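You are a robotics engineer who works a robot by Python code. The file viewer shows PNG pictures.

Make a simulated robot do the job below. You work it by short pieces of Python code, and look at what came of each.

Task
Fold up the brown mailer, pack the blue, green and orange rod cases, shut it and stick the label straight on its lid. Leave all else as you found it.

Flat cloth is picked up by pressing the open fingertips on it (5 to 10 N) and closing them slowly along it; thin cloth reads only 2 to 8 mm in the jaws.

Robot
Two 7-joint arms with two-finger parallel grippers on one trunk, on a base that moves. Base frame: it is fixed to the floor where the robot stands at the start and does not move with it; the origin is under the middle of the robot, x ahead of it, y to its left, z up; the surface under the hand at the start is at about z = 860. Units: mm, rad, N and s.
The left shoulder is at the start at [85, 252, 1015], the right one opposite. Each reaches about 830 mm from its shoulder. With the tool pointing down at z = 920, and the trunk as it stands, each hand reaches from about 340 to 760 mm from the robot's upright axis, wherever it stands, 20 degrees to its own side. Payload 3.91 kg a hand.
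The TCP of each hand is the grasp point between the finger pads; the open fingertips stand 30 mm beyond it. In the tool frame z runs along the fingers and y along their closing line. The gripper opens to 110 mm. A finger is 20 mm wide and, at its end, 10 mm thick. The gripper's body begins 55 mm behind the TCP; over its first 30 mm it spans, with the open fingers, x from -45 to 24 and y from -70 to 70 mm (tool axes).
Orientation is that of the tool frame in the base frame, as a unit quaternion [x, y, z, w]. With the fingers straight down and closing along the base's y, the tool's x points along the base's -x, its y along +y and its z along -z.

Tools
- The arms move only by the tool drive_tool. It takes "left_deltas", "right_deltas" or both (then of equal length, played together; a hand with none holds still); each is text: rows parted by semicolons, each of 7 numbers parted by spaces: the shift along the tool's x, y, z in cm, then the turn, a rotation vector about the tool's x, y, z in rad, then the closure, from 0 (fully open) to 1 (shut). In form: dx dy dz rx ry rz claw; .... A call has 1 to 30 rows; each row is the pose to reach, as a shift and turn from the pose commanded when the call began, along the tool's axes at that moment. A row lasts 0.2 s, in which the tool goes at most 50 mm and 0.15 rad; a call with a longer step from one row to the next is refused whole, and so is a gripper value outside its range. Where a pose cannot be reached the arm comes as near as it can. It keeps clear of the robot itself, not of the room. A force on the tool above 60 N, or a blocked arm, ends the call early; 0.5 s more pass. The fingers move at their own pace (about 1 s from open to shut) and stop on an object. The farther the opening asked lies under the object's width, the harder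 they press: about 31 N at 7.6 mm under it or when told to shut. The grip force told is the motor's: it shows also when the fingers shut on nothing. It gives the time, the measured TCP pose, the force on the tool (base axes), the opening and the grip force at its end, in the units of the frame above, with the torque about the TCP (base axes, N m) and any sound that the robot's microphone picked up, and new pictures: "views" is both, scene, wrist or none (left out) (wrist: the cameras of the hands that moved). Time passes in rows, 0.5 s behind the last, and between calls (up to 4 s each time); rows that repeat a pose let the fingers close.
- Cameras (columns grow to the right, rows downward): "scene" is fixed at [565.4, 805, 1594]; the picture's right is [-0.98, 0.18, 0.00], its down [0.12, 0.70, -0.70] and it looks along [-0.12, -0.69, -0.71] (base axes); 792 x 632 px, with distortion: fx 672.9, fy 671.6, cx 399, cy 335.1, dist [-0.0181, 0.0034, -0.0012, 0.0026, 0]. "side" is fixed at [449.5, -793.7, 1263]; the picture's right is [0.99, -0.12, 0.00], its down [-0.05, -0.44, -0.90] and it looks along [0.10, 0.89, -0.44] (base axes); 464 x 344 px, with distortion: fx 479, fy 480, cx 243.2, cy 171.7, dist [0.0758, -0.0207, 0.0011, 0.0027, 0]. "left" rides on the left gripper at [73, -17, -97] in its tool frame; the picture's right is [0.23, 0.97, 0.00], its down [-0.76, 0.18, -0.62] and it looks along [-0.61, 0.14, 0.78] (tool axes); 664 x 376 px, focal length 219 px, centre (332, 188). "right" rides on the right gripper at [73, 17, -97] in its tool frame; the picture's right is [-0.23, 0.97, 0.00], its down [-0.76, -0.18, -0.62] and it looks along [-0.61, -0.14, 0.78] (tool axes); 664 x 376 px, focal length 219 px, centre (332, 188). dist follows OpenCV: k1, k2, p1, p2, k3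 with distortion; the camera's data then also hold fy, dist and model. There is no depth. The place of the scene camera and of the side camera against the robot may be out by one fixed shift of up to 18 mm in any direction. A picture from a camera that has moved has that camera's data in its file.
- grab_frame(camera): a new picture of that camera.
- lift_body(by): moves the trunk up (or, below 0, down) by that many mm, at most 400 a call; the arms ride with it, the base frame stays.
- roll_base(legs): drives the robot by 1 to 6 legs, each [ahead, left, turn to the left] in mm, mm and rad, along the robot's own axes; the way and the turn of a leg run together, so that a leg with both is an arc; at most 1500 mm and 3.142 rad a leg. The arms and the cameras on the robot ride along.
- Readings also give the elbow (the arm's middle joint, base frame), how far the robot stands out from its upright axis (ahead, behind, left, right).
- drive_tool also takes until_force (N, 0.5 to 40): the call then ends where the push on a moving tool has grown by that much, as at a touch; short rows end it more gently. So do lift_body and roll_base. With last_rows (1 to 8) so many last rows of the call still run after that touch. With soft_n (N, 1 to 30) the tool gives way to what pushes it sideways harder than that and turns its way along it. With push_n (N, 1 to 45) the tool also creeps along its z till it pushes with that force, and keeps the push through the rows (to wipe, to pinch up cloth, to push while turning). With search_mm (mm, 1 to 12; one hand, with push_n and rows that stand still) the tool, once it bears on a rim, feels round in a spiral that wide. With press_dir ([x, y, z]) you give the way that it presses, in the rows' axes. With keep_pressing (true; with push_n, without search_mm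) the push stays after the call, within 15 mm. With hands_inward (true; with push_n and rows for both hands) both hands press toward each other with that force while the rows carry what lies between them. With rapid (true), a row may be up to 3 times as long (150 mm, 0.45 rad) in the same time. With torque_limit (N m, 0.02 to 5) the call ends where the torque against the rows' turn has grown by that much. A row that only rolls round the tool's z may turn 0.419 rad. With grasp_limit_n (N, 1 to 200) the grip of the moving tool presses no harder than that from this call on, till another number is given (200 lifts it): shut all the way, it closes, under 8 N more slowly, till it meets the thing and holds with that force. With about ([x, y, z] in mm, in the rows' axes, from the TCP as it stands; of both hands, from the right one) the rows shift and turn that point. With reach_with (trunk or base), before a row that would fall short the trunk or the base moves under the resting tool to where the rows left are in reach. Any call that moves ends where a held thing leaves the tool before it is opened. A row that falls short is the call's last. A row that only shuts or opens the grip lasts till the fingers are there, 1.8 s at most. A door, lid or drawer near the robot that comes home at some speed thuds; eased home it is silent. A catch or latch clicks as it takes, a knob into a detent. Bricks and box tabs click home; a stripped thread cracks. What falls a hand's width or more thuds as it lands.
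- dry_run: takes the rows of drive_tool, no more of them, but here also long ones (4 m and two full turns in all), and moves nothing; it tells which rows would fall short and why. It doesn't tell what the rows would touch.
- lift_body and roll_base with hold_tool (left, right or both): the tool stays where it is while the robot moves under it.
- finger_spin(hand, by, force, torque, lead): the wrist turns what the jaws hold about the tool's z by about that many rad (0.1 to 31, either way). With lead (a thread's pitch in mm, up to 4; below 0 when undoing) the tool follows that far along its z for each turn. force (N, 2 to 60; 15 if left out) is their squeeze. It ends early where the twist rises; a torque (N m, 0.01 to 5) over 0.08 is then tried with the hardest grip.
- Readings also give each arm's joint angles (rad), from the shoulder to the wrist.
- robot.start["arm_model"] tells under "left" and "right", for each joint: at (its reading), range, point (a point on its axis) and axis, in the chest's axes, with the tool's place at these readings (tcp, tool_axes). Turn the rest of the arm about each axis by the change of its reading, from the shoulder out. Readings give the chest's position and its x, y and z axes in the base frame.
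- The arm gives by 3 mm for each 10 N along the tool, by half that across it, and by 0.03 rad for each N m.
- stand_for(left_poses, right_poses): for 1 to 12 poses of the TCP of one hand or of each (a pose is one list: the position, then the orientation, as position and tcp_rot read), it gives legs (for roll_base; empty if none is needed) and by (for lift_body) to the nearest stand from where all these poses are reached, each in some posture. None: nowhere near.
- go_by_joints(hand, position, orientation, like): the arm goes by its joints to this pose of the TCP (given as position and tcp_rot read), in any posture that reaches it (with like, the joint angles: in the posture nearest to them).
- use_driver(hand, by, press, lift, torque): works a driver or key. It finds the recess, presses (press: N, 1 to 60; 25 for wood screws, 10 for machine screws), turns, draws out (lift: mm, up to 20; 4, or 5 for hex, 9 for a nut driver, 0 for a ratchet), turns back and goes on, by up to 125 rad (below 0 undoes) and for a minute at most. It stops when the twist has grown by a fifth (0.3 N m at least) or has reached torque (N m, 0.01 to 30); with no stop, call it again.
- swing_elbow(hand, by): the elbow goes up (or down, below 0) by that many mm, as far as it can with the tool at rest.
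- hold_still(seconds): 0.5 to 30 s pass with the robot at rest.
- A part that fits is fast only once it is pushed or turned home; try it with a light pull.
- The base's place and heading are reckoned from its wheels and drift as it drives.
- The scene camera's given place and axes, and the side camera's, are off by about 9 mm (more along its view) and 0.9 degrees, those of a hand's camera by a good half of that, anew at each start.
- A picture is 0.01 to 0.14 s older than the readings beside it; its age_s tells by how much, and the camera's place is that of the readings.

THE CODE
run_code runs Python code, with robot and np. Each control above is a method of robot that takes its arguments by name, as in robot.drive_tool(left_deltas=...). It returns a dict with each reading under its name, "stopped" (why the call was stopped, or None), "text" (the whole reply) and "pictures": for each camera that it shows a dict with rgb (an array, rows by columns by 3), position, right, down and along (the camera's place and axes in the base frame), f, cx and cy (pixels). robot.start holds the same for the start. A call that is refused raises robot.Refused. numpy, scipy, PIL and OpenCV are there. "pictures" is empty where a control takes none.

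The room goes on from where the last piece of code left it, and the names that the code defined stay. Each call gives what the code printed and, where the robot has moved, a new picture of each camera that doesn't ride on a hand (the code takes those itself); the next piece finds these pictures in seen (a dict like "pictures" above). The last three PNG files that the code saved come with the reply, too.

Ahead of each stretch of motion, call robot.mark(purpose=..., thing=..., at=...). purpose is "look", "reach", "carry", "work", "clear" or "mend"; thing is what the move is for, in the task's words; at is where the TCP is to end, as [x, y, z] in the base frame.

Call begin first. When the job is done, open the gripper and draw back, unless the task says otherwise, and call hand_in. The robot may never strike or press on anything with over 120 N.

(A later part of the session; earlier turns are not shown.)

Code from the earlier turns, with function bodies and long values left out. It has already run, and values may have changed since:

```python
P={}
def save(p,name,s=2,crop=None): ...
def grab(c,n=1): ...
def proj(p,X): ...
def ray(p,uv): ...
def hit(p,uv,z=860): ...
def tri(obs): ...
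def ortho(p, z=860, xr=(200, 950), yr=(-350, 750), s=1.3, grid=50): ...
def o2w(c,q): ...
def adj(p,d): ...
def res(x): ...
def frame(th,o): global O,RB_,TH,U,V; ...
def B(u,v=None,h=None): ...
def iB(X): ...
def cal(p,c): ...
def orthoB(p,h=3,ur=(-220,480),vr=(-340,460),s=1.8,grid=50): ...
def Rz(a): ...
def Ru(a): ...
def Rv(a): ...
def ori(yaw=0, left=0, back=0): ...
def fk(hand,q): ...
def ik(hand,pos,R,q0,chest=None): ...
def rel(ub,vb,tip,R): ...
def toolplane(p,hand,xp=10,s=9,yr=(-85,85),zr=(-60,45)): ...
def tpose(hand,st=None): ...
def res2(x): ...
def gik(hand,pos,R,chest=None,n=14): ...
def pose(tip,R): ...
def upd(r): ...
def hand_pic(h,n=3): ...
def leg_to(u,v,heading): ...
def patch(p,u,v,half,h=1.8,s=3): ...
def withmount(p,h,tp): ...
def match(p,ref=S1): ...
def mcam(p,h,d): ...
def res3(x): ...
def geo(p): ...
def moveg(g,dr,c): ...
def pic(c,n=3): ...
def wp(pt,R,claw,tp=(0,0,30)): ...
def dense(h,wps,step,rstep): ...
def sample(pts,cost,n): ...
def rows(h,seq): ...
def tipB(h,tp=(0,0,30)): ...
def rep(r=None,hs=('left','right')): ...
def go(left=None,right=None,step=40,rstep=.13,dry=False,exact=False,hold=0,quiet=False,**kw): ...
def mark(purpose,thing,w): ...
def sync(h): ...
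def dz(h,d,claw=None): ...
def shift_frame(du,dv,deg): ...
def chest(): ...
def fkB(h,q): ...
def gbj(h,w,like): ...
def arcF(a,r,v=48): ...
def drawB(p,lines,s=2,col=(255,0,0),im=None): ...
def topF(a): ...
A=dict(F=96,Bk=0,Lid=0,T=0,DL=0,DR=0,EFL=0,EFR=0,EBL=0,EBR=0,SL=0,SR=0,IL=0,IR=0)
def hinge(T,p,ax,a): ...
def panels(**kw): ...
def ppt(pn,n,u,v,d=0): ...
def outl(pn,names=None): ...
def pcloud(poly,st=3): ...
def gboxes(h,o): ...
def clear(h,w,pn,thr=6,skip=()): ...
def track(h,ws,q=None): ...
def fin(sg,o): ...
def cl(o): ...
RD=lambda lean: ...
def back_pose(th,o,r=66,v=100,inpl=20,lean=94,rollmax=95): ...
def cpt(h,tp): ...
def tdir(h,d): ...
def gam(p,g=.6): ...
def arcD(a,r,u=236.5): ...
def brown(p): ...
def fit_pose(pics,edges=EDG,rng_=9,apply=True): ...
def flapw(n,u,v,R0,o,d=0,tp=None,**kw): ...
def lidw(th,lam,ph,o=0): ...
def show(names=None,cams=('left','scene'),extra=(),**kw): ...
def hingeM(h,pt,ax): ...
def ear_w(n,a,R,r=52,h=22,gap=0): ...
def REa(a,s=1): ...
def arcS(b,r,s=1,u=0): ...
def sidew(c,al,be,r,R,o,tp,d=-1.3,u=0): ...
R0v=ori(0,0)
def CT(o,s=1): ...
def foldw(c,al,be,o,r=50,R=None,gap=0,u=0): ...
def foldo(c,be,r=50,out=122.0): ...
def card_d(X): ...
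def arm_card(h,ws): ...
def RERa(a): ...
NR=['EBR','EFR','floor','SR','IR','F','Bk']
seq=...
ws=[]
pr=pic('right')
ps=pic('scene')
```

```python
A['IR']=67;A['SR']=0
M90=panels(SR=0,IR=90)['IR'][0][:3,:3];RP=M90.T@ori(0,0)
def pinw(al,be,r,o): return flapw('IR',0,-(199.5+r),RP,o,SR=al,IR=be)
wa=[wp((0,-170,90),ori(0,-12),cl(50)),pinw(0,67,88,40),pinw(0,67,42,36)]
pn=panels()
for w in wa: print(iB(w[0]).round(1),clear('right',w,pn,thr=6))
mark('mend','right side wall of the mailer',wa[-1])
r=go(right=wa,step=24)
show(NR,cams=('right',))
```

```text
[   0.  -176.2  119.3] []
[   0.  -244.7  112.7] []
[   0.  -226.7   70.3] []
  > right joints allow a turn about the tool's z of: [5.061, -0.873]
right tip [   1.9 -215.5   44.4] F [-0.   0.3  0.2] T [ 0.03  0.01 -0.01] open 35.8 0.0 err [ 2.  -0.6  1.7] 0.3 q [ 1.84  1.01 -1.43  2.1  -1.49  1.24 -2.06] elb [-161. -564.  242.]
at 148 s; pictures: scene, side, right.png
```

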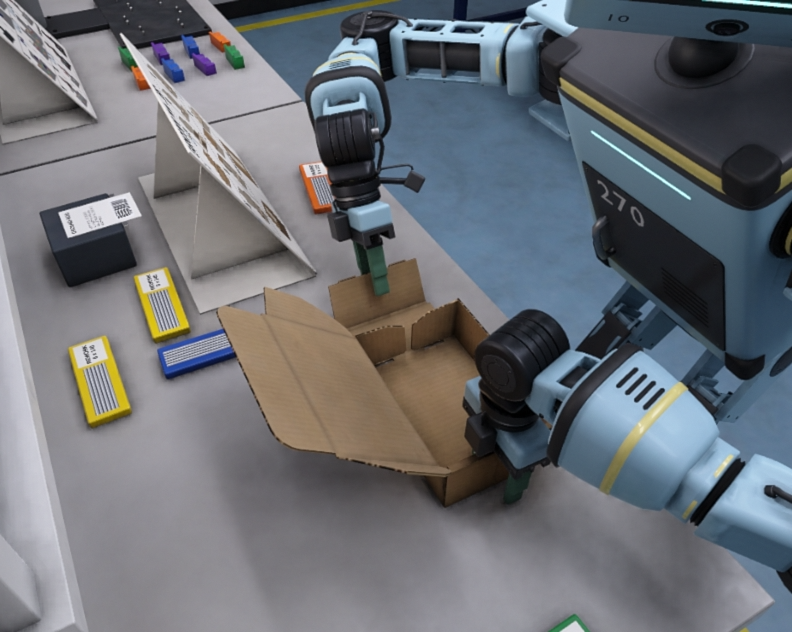

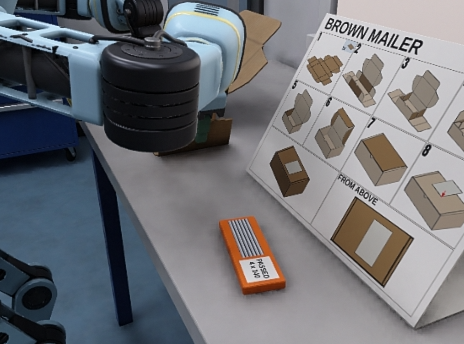

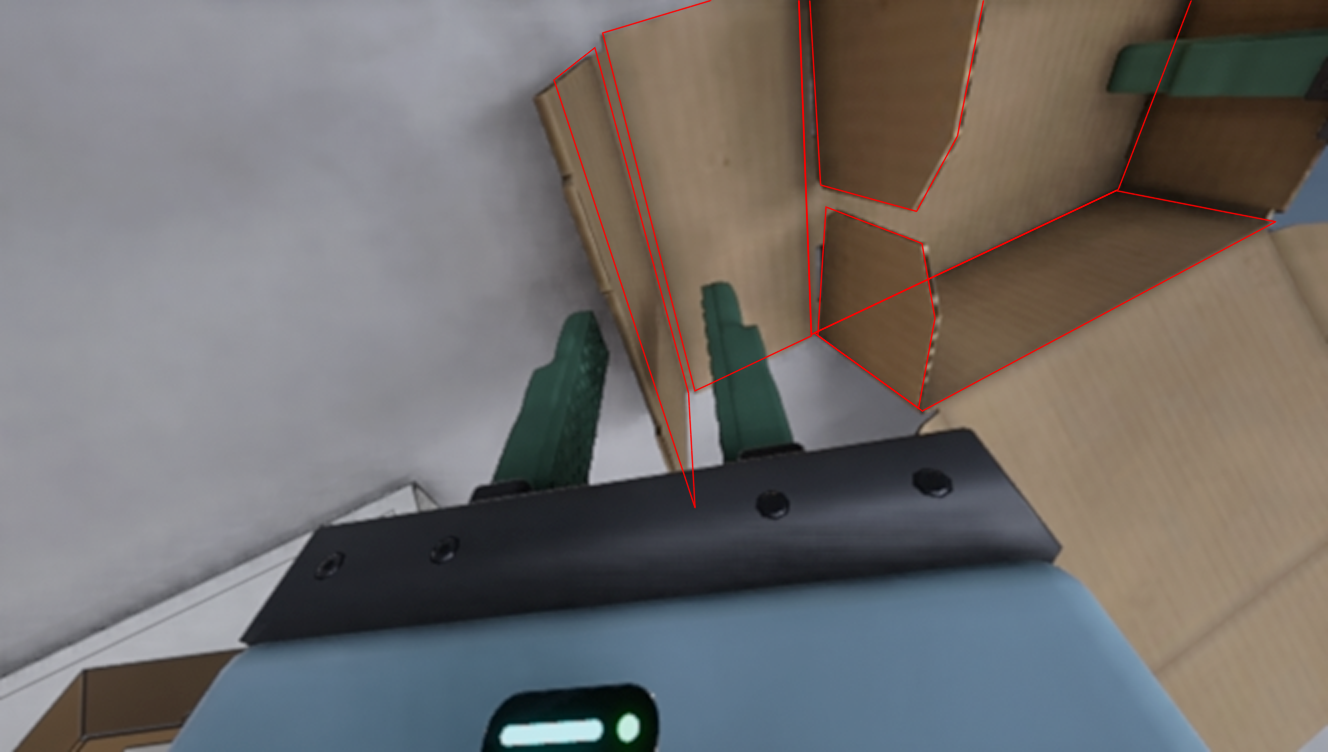

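```python
w0=pinw(0,67,42,0)
mark('work','right side wall of the mailer',pinw(91,0,42,0))
r=go(right=[w0],exact=True,grasp_limit_n=14)
ws=[pinw(al,be,42,0) for al,be in((12,58),(25,48),(40,36),(55,25),(70,14),(82,6),(90,0))]
r=go(right=ws,step=12)
rep(None,('left',))
show(NR,cams=('right','scene'),SR=90,IR=0)
```

```text
> right joints allow a turn about the tool's z of: [5.061, -0.873]
right tip [   2.1 -216.8   45. ] F [-1.1 -2.5  0.7] T [-0.19 -0.01  0.04] open 2.5 13.2 err [ 2.1 -1.7  2.4] 0.2 q [ 1.84  1.01 -1.43  2.1  -1.49  1.24 -2.05] elb [-159. -566.  241.]
  > right joints allow a turn about the tool's z of: [4.712, -1.222]
right tip [   0.8 -120.8  125.2] F [ 4.  -1.2  2.8] T [-0.13  0.04  0.05] open 2.5 12.7 err [ 0.8 -0.7  2.7] 0.4 q [ 2.12  0.47 -1.48  1.92 -1.45  1.68 -1.66] elb [ -55. -420.  310.]
left tip [ -0.9 111.3   1.8] F [-3.6  3.7 21.6] T [-0.58  0.13 -0.15] open 61.7 0.1 err [ 0.2 -0.3  8.8] 1.9 q [ 1.79  0.7  -1.47  2.01 -1.76  1.58 -1.88] elb [-120.  398.  220.]
at 153 s; pictures: scene, side, right.png, scene.png
```

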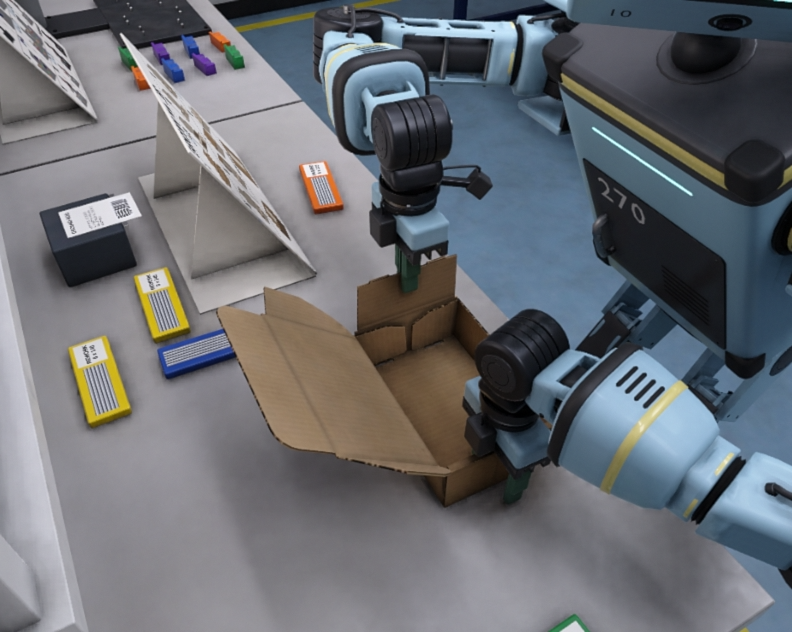

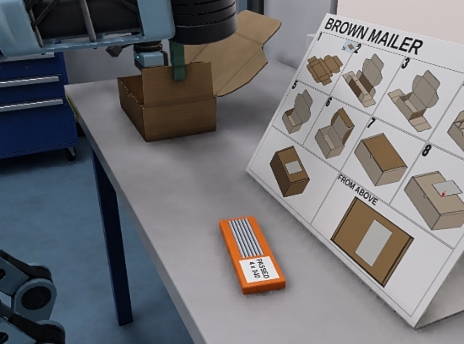

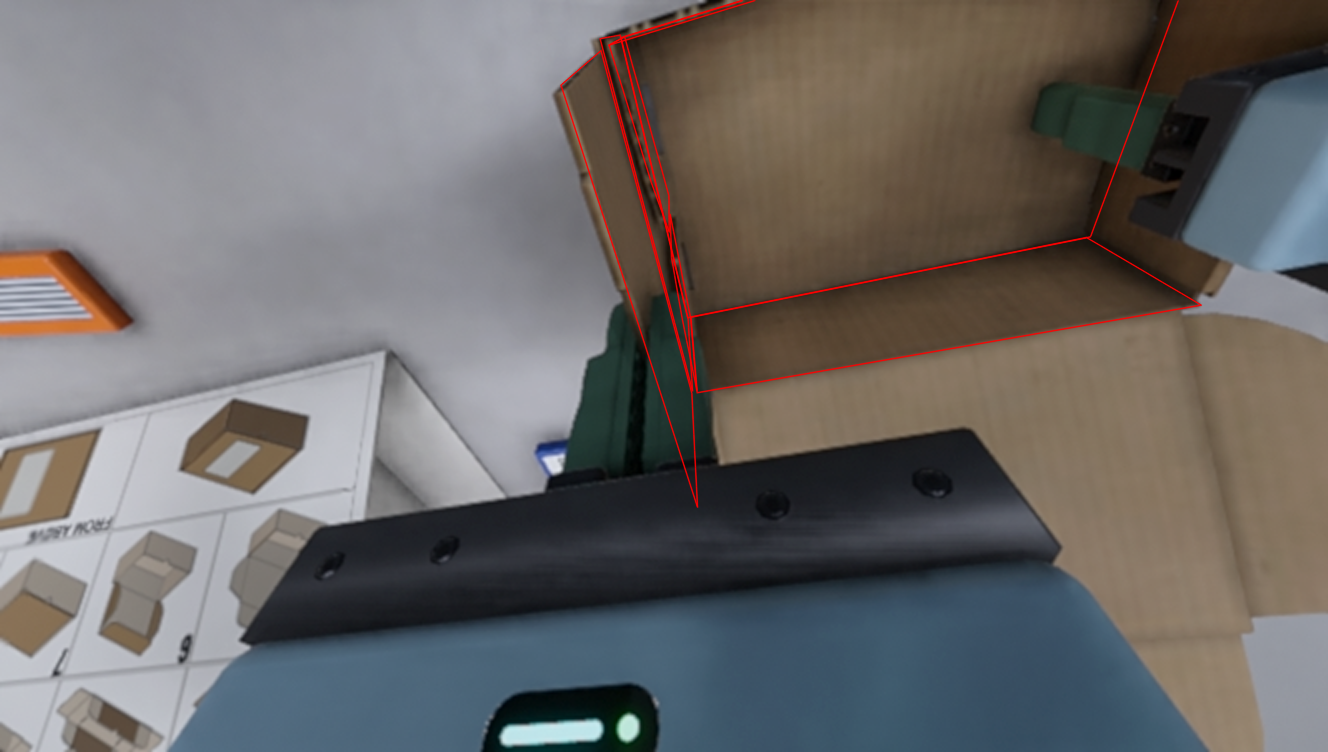

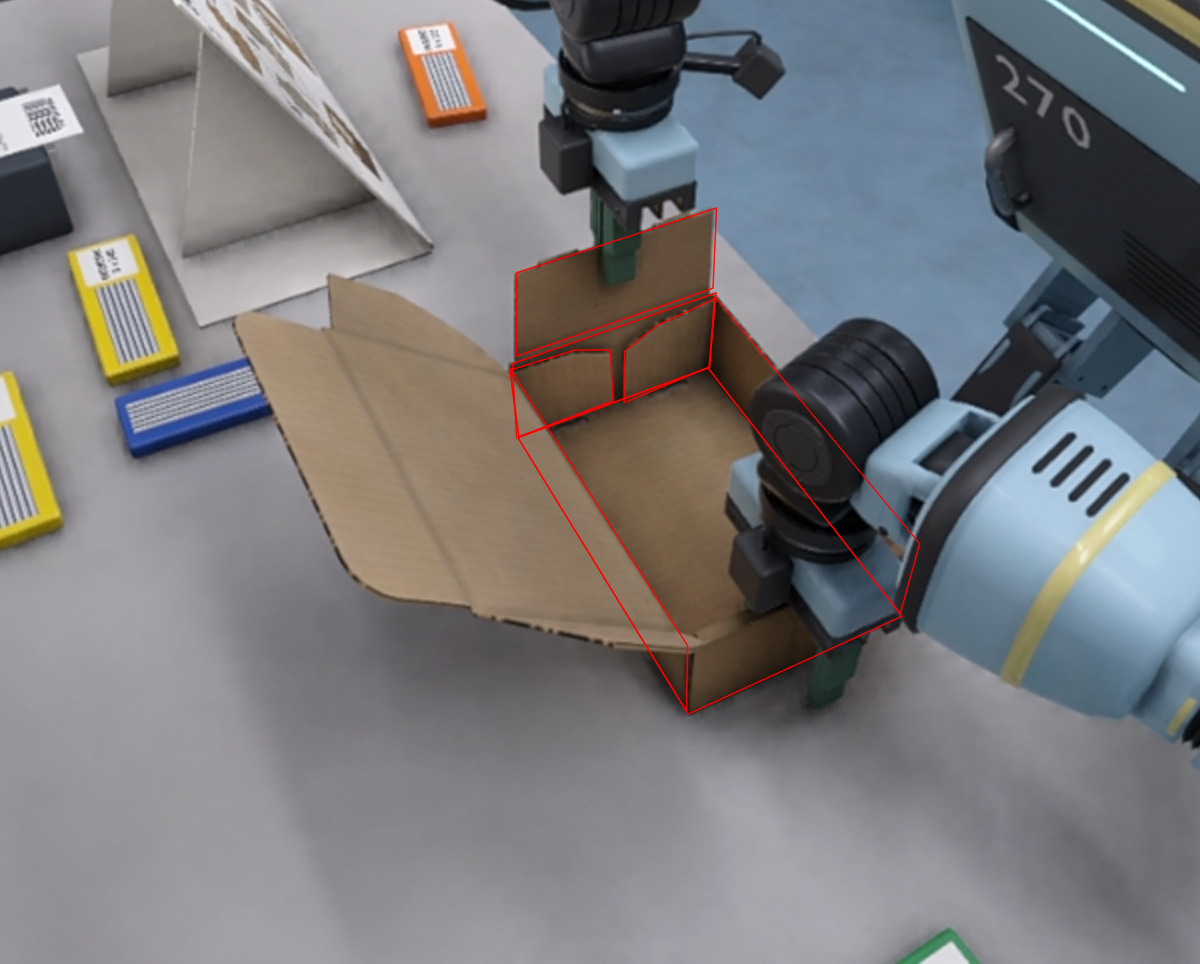

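```python
w1=pinw(76,16,42,0);w2=pinw(63,30,44,22);w3=pinw(60,33,84,40)
w4=wp((0,-184,148),ori(0,-8),cl(50),CT(50,-1))
for w in(w1,w2,w3,w4):print(iB(w[0]).round(1))
mark('reach','right inner wall of the mailer',w4)
r=go(right=[w1,w2,w3,w4],step=16,grasp_limit_n=200)
show(NR,cams=('right','scene','side'),SR=57,IR=40)
```

```text
[  -0.  -136.   150.2]
[  -0.  -150.9  146.2]
[  -0.  -152.3  184.3]
[  -0.  -216.8  169.6]
  > right joints allow a turn about the tool's z of: [4.887, -1.047]
right tip [   2.2 -213.2  140.8] F [ 0.6 -0.3  0.4] T [ 0.01 -0.01 -0.01] open 50.3 0.0 err [ 2.2 -0.7  0.9] 0.3 q [ 2.08  0.83 -1.38  2.05 -1.39  1.62 -1.87] elb [-117. -522.  299.]
at 156 s; pictures: scene, side, right.png, scene.png, side.png
```

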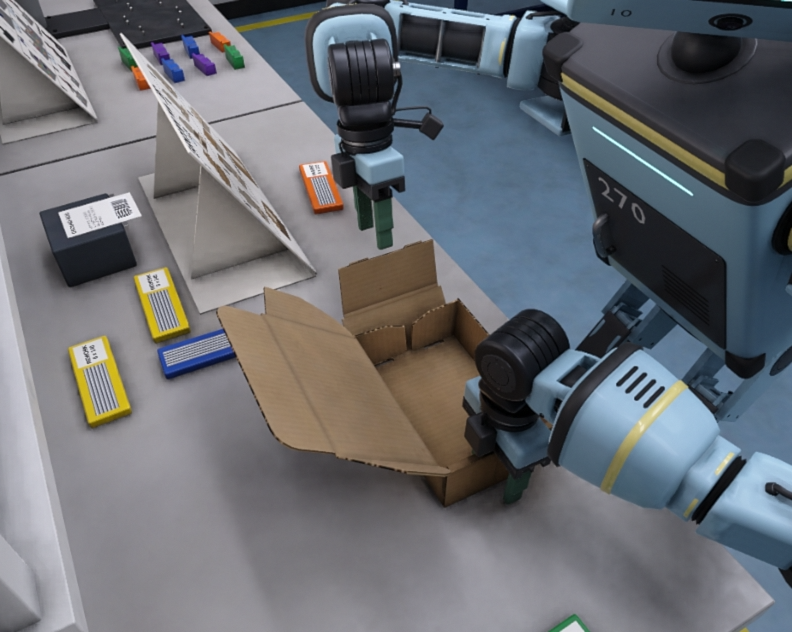

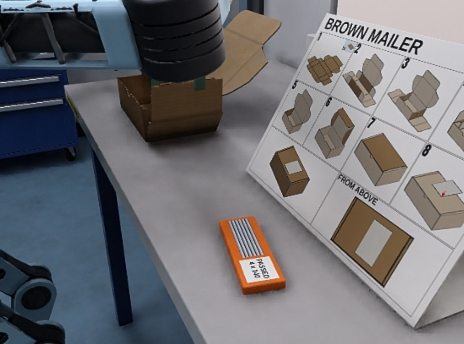

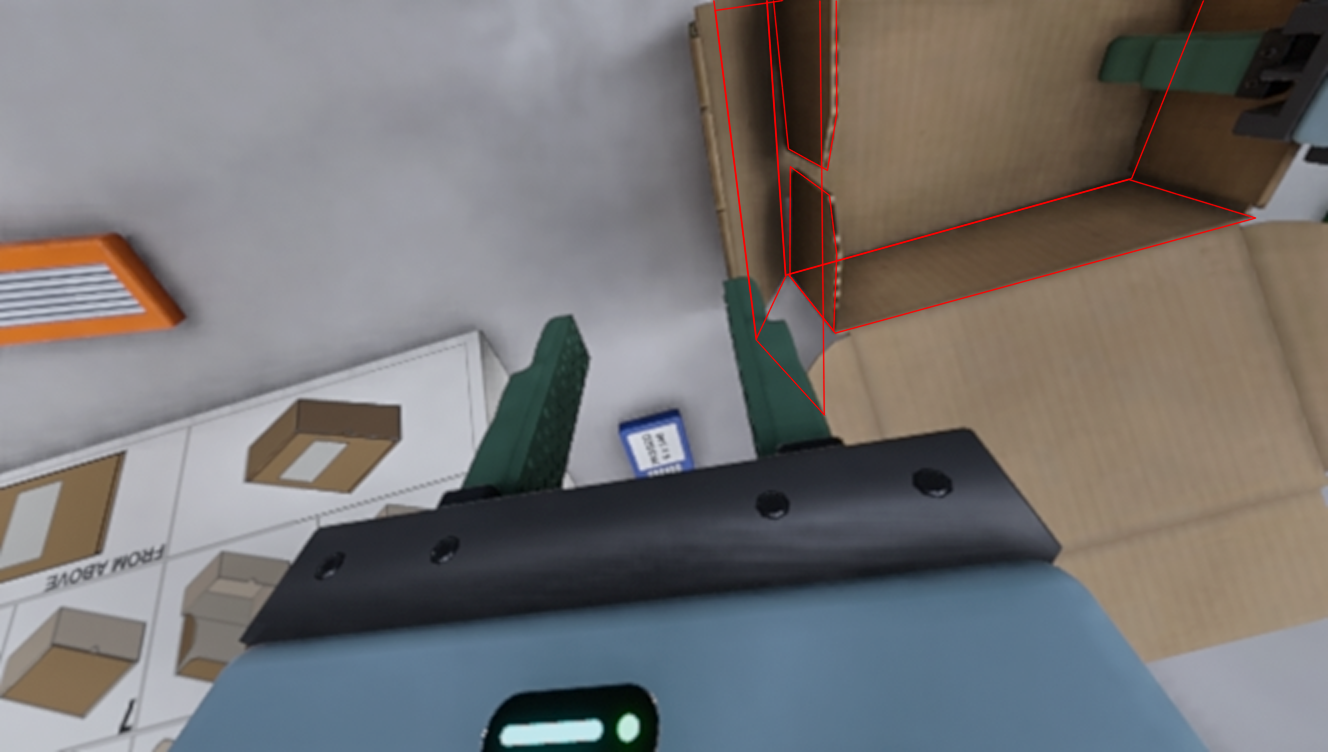

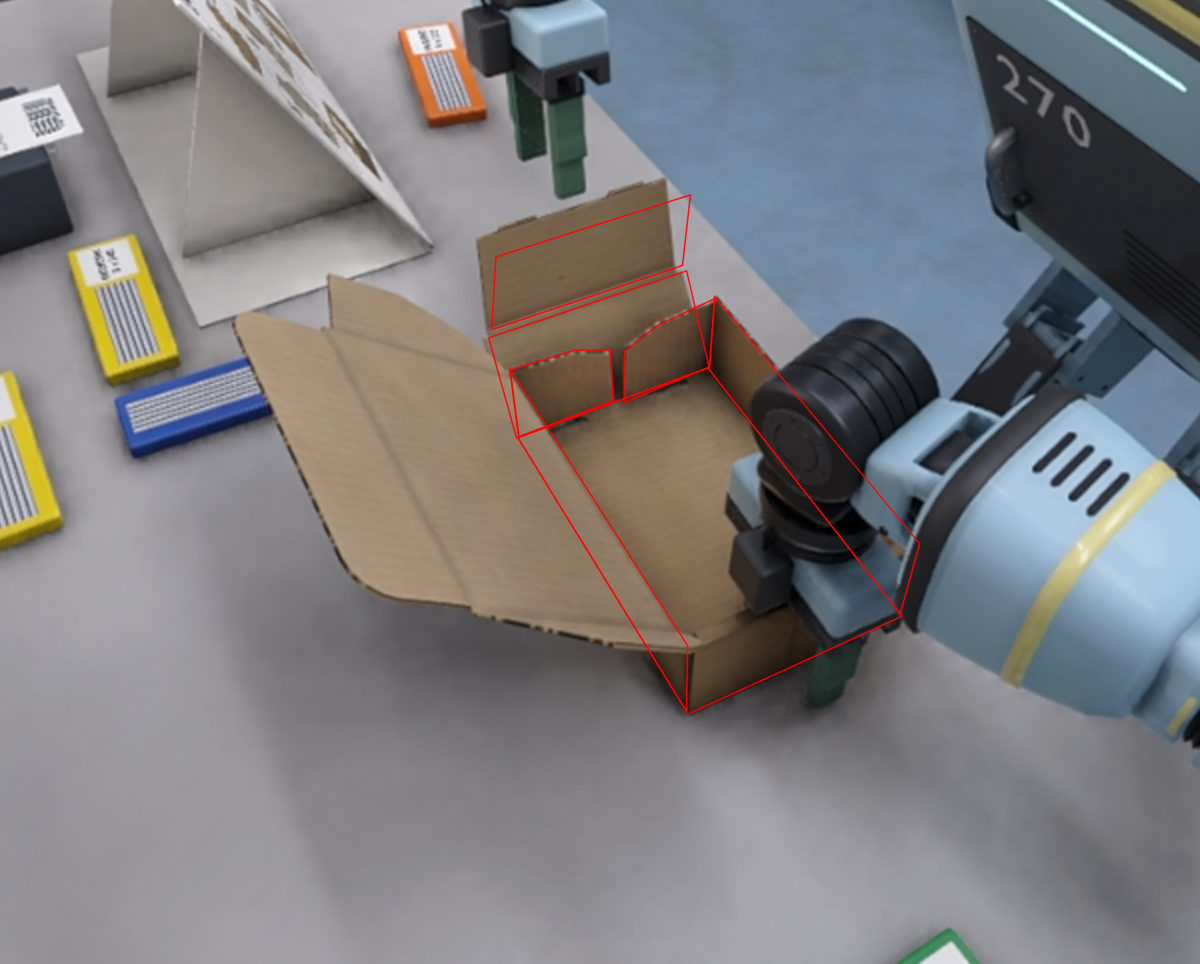

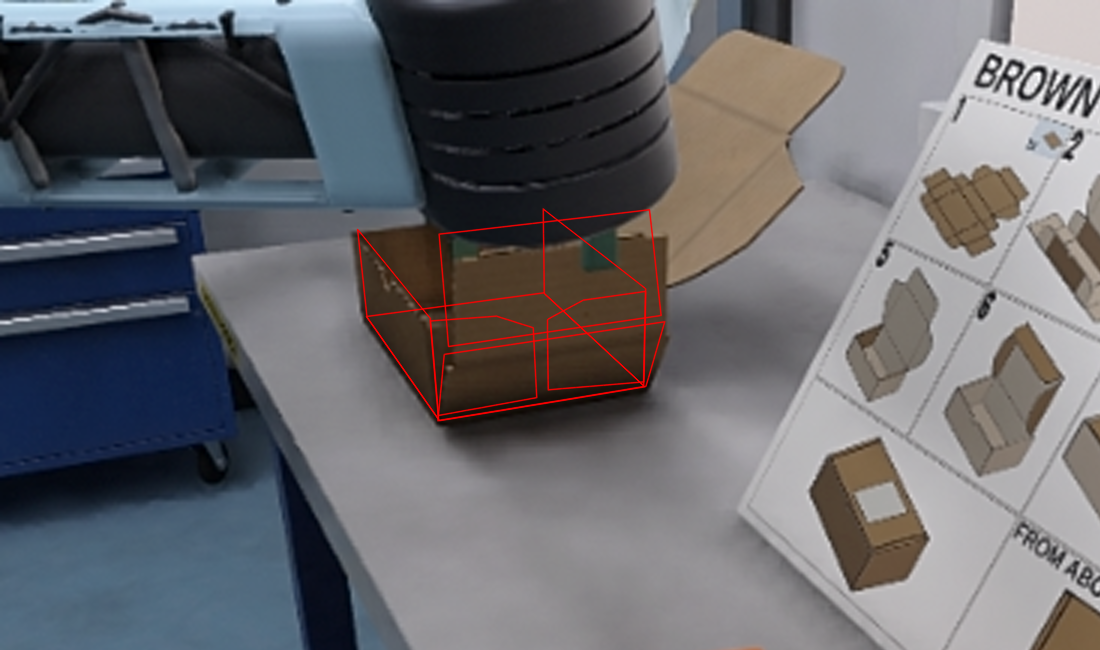

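```python
from scipy.optimize import least_squares
ps=P['scene'];pr=P['right']
def res(x):
    pn=panels(SR=x[0],IR=x[1]);f=lambda p,n,u,v:np.array(proj(p,B(ppt(pn,n,u,v)))).ravel()*2
    return np.r_[f(ps,'IR',71,-271)-[678,538],f(ps,'IR',-71,-271)-[866,480],f(pr,'IR',-74,-199.5)[0]-700]
s=least_squares(res,[55,20]);print(s.x,res(s.x).round(1));al0,be0=s.x
pn=panels(SR=al0,IR=be0);print(ppt(pn,'IR',0,-271),ppt(pn,'IR',0,-199.5))
A['SR'],A['IR']=al0,be0
seq=[(al0,be0,50,-18,12,80),(al0,be0,50,-18,8,36),(62,28,50,-12,0,32),(74,38,54,-6,0,31),(84,48,58,-2,0,31),(89,62,62,0,0,32),(90,78,64,0,0,34),(90,92,66,0,0,38)]
ws=[]
for al,be,o,ln,gap,r_ in seq:
    w=foldw('R',al,be,o,r_,ori(0,ln),gap);ws.append(w)
    pn=panels(SR=al,IR=be)
    print(round(al),round(be),iB(w[0]+w[1]@np.array(CT(o,-1))).round(1),clear('right',w,pn,thr=4))
for be in (100,115,130,145,158):
    w,o=foldo('R',be);print(be,o,iB(w[0]+w[1]@np.array(CT(o,-1))).round(1),iB(w[0]).round(1))
```

```text
[53.045 26.694] [ 0.7 -1.7  4.  -3.5 -1.2]
[   0.    -179.427  135.53 ] [   0.    -166.69    65.174]
53 27 [   0.  -198.9  140.6] []
53 27 [   0.  -187.2   98.1] []
62 28 [  -0.  -162.4  103.7] [('f+', 'IR', 0), ('r+', 'IR', 1)]
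74 38 [  -0.  -134.3  108.7] [('f+', 'IR', 0)]
84 48 [   0.  -110.   107.1] [('f+', 'IR', 0)]
89 62 [ -0.  -93.6 100.8] [('f+', 'IR', 1)]
90 78 [ -0.  -84.6  92.5] [('f+', 'IR', 1)]
90 92 [ -0.  -77.8  83.8] [('f+', 'IR', 2)]
100 52.0 [ -0.  -65.5  76.1] [ -0.  -96.  102.1]
115 50.1 [ -0.  -67.4  62.5] [ -0.  -96.9  88.5]
130 44.8 [  0.  -72.7  50. ] [  0.  -99.6  76. ]
145 36.6 [ -0.  -80.9  39.3] [  -0.  -103.7   65.3]
158 27.5 [ -0.  -90.   32.1] [   0.  -108.3   58.1]
at 156 s; pictures: none, as the robot has not moved
```

```python
ws[0]=wp((0,-200,141),ori(0,-16),cl(50),CT(50,-1))
mark('work','right inner wall of the mailer',ws[-1])
r=go(right=ws,step=12)
show(NR,cams=('right','scene'),SR=90,IR=92)
```

```text
> right joints allow a turn about the tool's z of: [4.712, -1.222]
right tip [   2.2 -115.8   79.3] F [ 0.4 -1.4  2.5] T [0.04 0.03 0.02] open 66.0 0.1 err [ 2.2 -0.5 -0.5] 0.1 q [ 2.05  0.47 -1.52  1.92 -1.54  1.62 -1.66] elb [ -53. -422.  283.]
at 159 s; pictures: scene, side, right.png, scene.png
```

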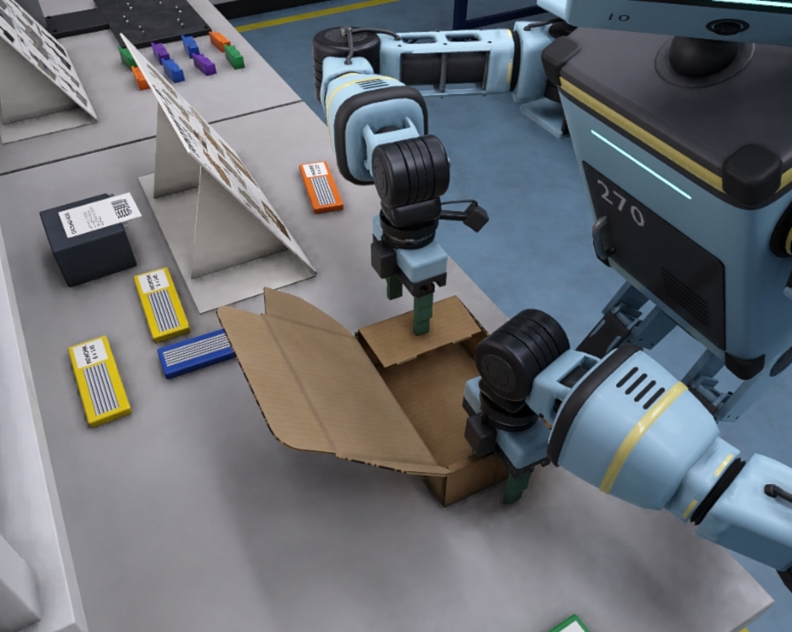

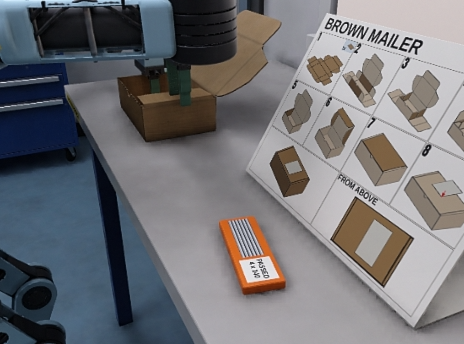

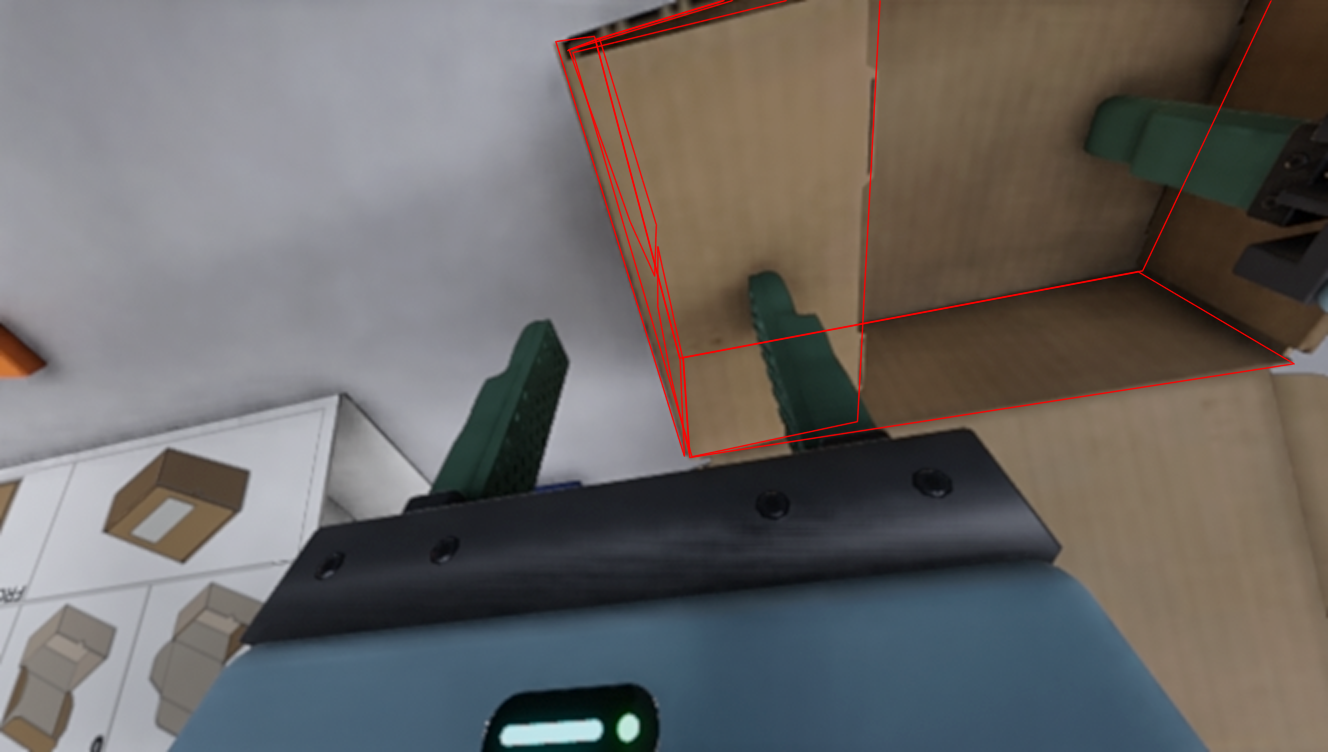

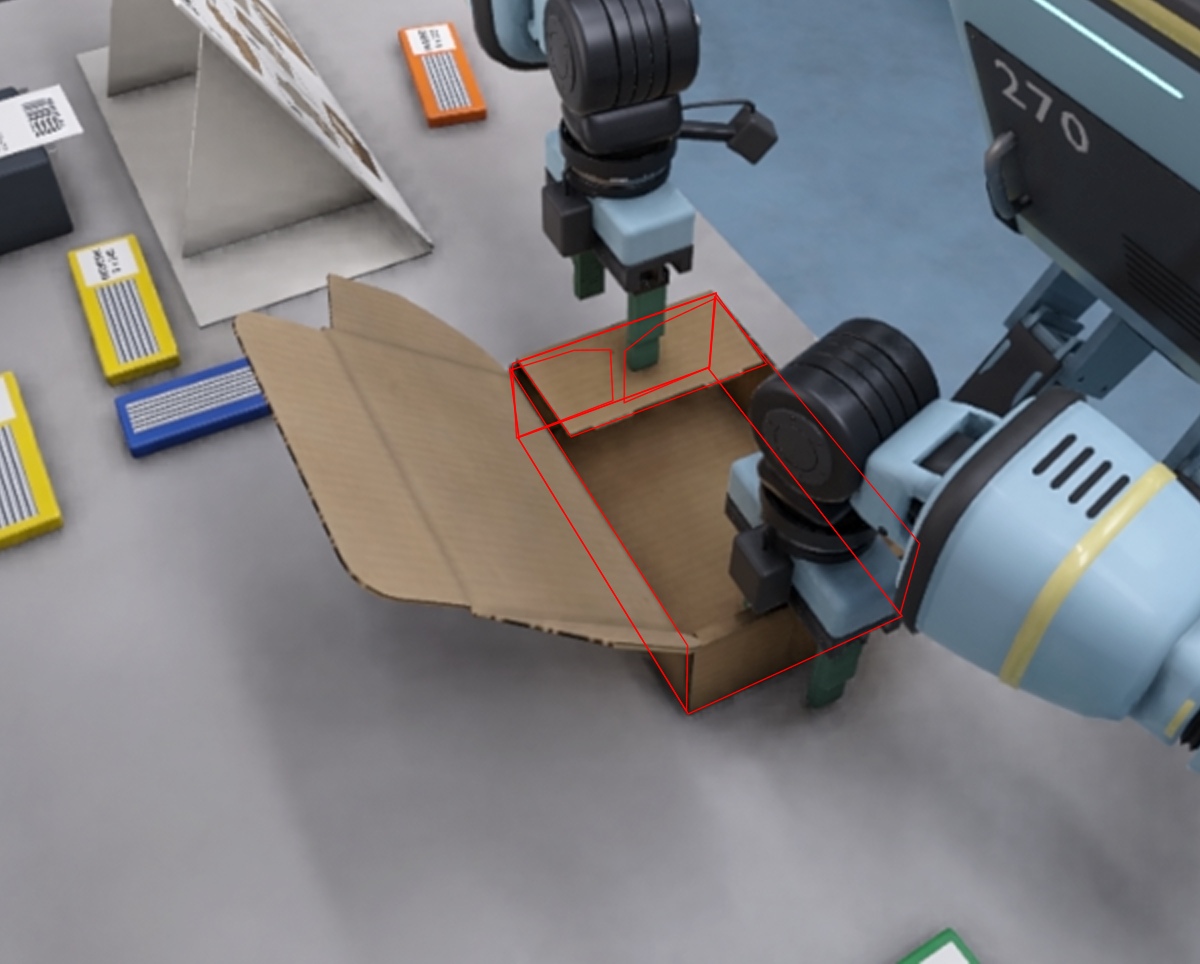

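```python
ws=[foldw('R',90,104,60,43)]
for be,r_,out in((117,48,125),(131,53,123),(144,59,122.5),(155,65,122)):
    w,o=foldo('R',be,r_,out);ws.append(w);print(be,o,iB(w[0]+w[1]@np.array(CT(o,-1))).round(1),iB(w[0]).round(1),clear('right',w,panels(SR=90,IR=be),thr=3))
r=go(right=ws,step=8)
rep(None,('left',))
show(NR,cams=('right','scene'),SR=90,IR=155)
```

```text
117 50.8 [  0.  -69.7  61.7] [  0.  -99.6  87.7] [('f+', 'IR', 1)]
131 47.6 [  0.  -70.9  47.3] [  0.  -99.2  73.3] [('f+', 'IR', 1)]
144 43.0 [  0.  -75.   32.7] [   0.  -101.    58.7] [('f+', 'IR', 0), ('f-', 'SR', 2), ('r-', 'SR', 2)]
155 36.0 [  0.  -81.5  19.9] [  -0.  -104.    45.9] [('f+', 'IR', 1), ('f-', 'SR', 2), ('r-', 'SR', 2)]
  > right joints allow a turn about the tool's z of: [4.712, -1.222]
right tip [   0.7 -103.2   16. ] F [-1.5 -0.3  1.6] T [0.05 0.   0.02] open 37.1 1.5 err [0.8 0.7 0.1] 0.3 q [ 1.95  0.44 -1.61  1.9  -1.66  1.52 -1.65] elb [ -50. -409.  251.]
left tip [ -0.8 111.4   1.8] F [-1.5  1.8 20.6] T [-0.65  0.07 -0.07] open 61.8 0.1 err [ 0.3 -0.2  8.8] 1.9 q [ 1.8   0.7  -1.47  2.01 -1.75  1.58 -1.88] elb [-119.  401.  220.]
at 161 s; pictures: scene, side, right.png, scene.png
```

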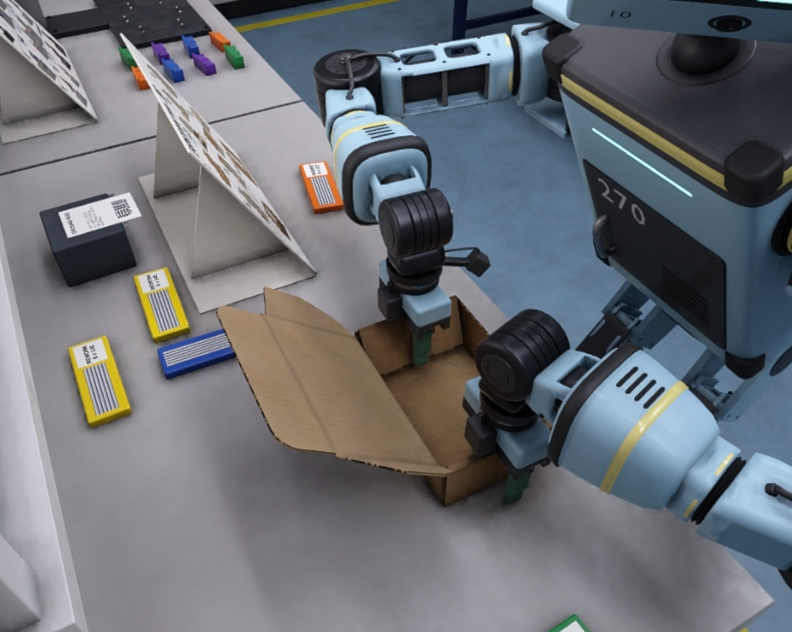

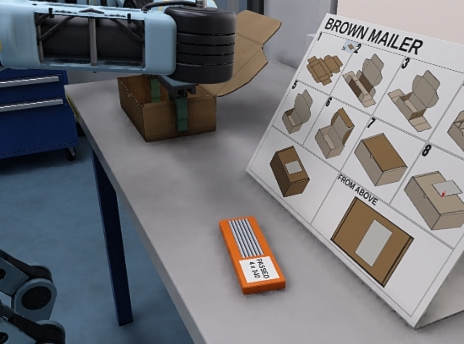

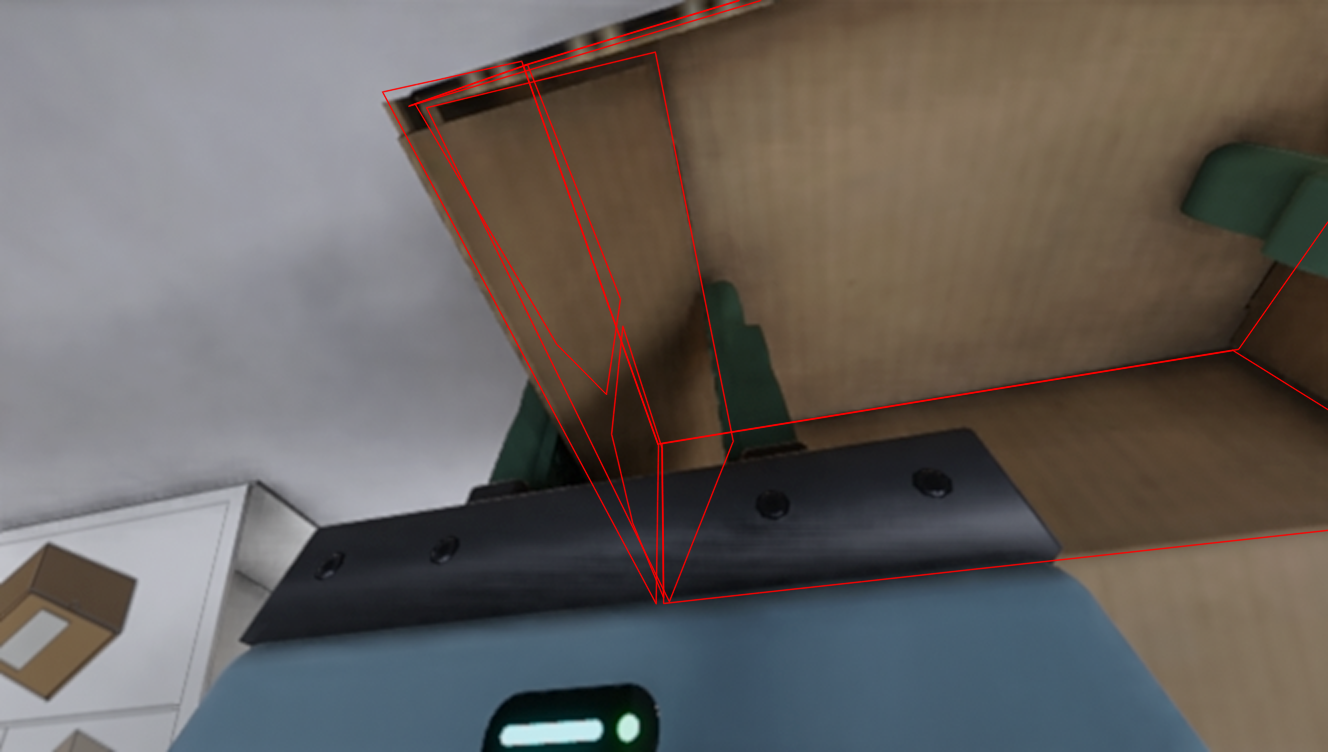

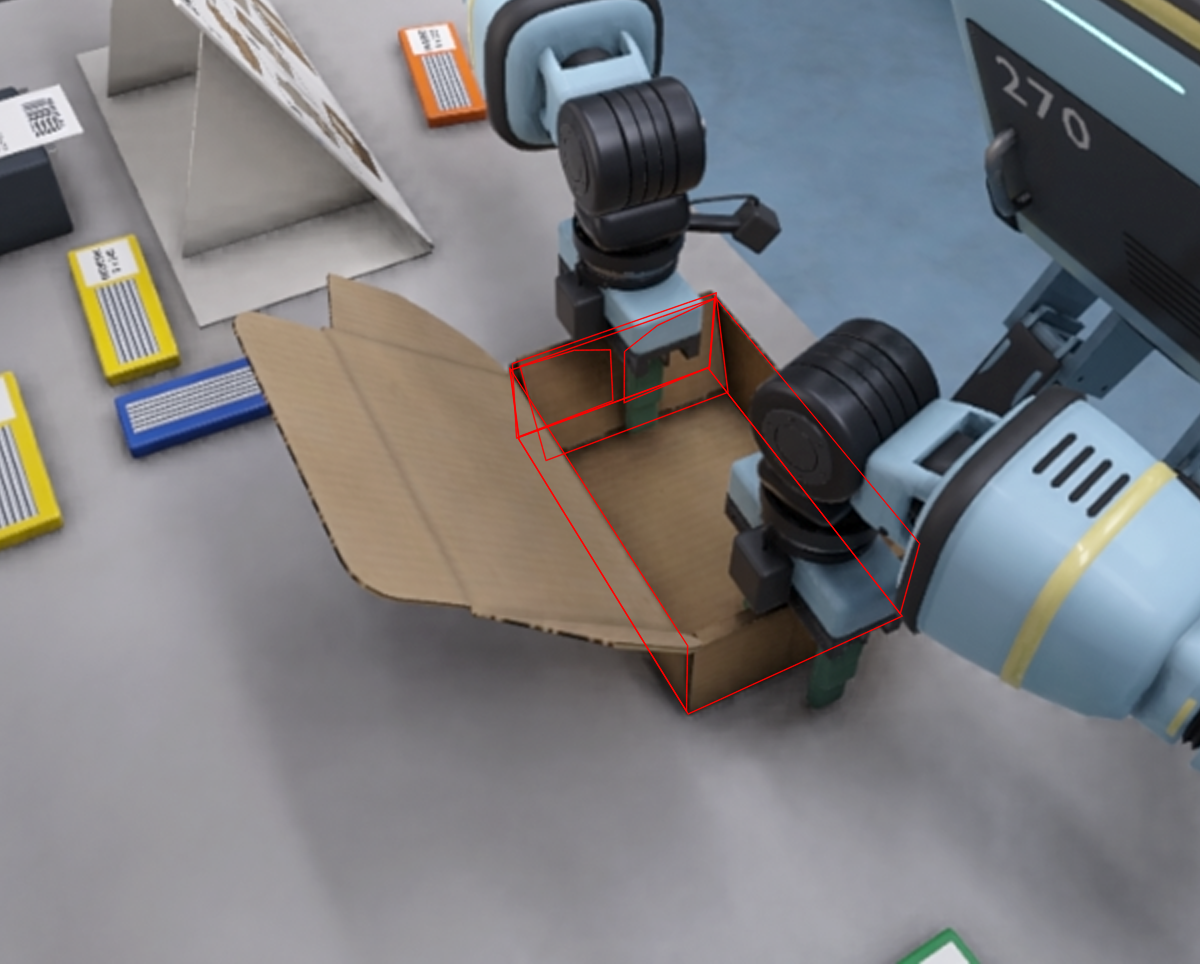

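```python
ws=[wp((0,-c,h),R0v,cl(o)) for o,c,h in((33,105.5,11),(28,108,8.5),(23,110.5,8.5),(18,113,8.5),(13,115.5,9),(5,117.3,9.5),(0,117.5,10))]
r=go(right=ws,exact=True,hold=2)
rep(None,('left',))
show(NR,cams=('right','scene'),SR=90,IR=180)
```

```text
> right joints allow a turn about the tool's z of: [4.712, -1.222]
right tip [   1.2 -117.3    9. ] F [-1.4 -0.4 -1.6] T [-0.19  0.04  0.03] open 8.2 30.9 err [ 1.2  0.4 -1. ] 0.4 q [ 1.94  0.47 -1.62  1.92 -1.68  1.52 -1.66] elb [ -54. -420.  247.]
left tip [ -0.7 111.3   2. ] F [-3.1  3.6 20.4] T [-0.63  0.1  -0.07] open 61.7 0.0 err [ 0.3 -0.3  9. ] 1.9 q [ 1.8   0.7  -1.47  2.01 -1.75  1.58 -1.88] elb [-119.  401.  220.]
at 164 s; pictures: scene, side, right.png, scene.png
```

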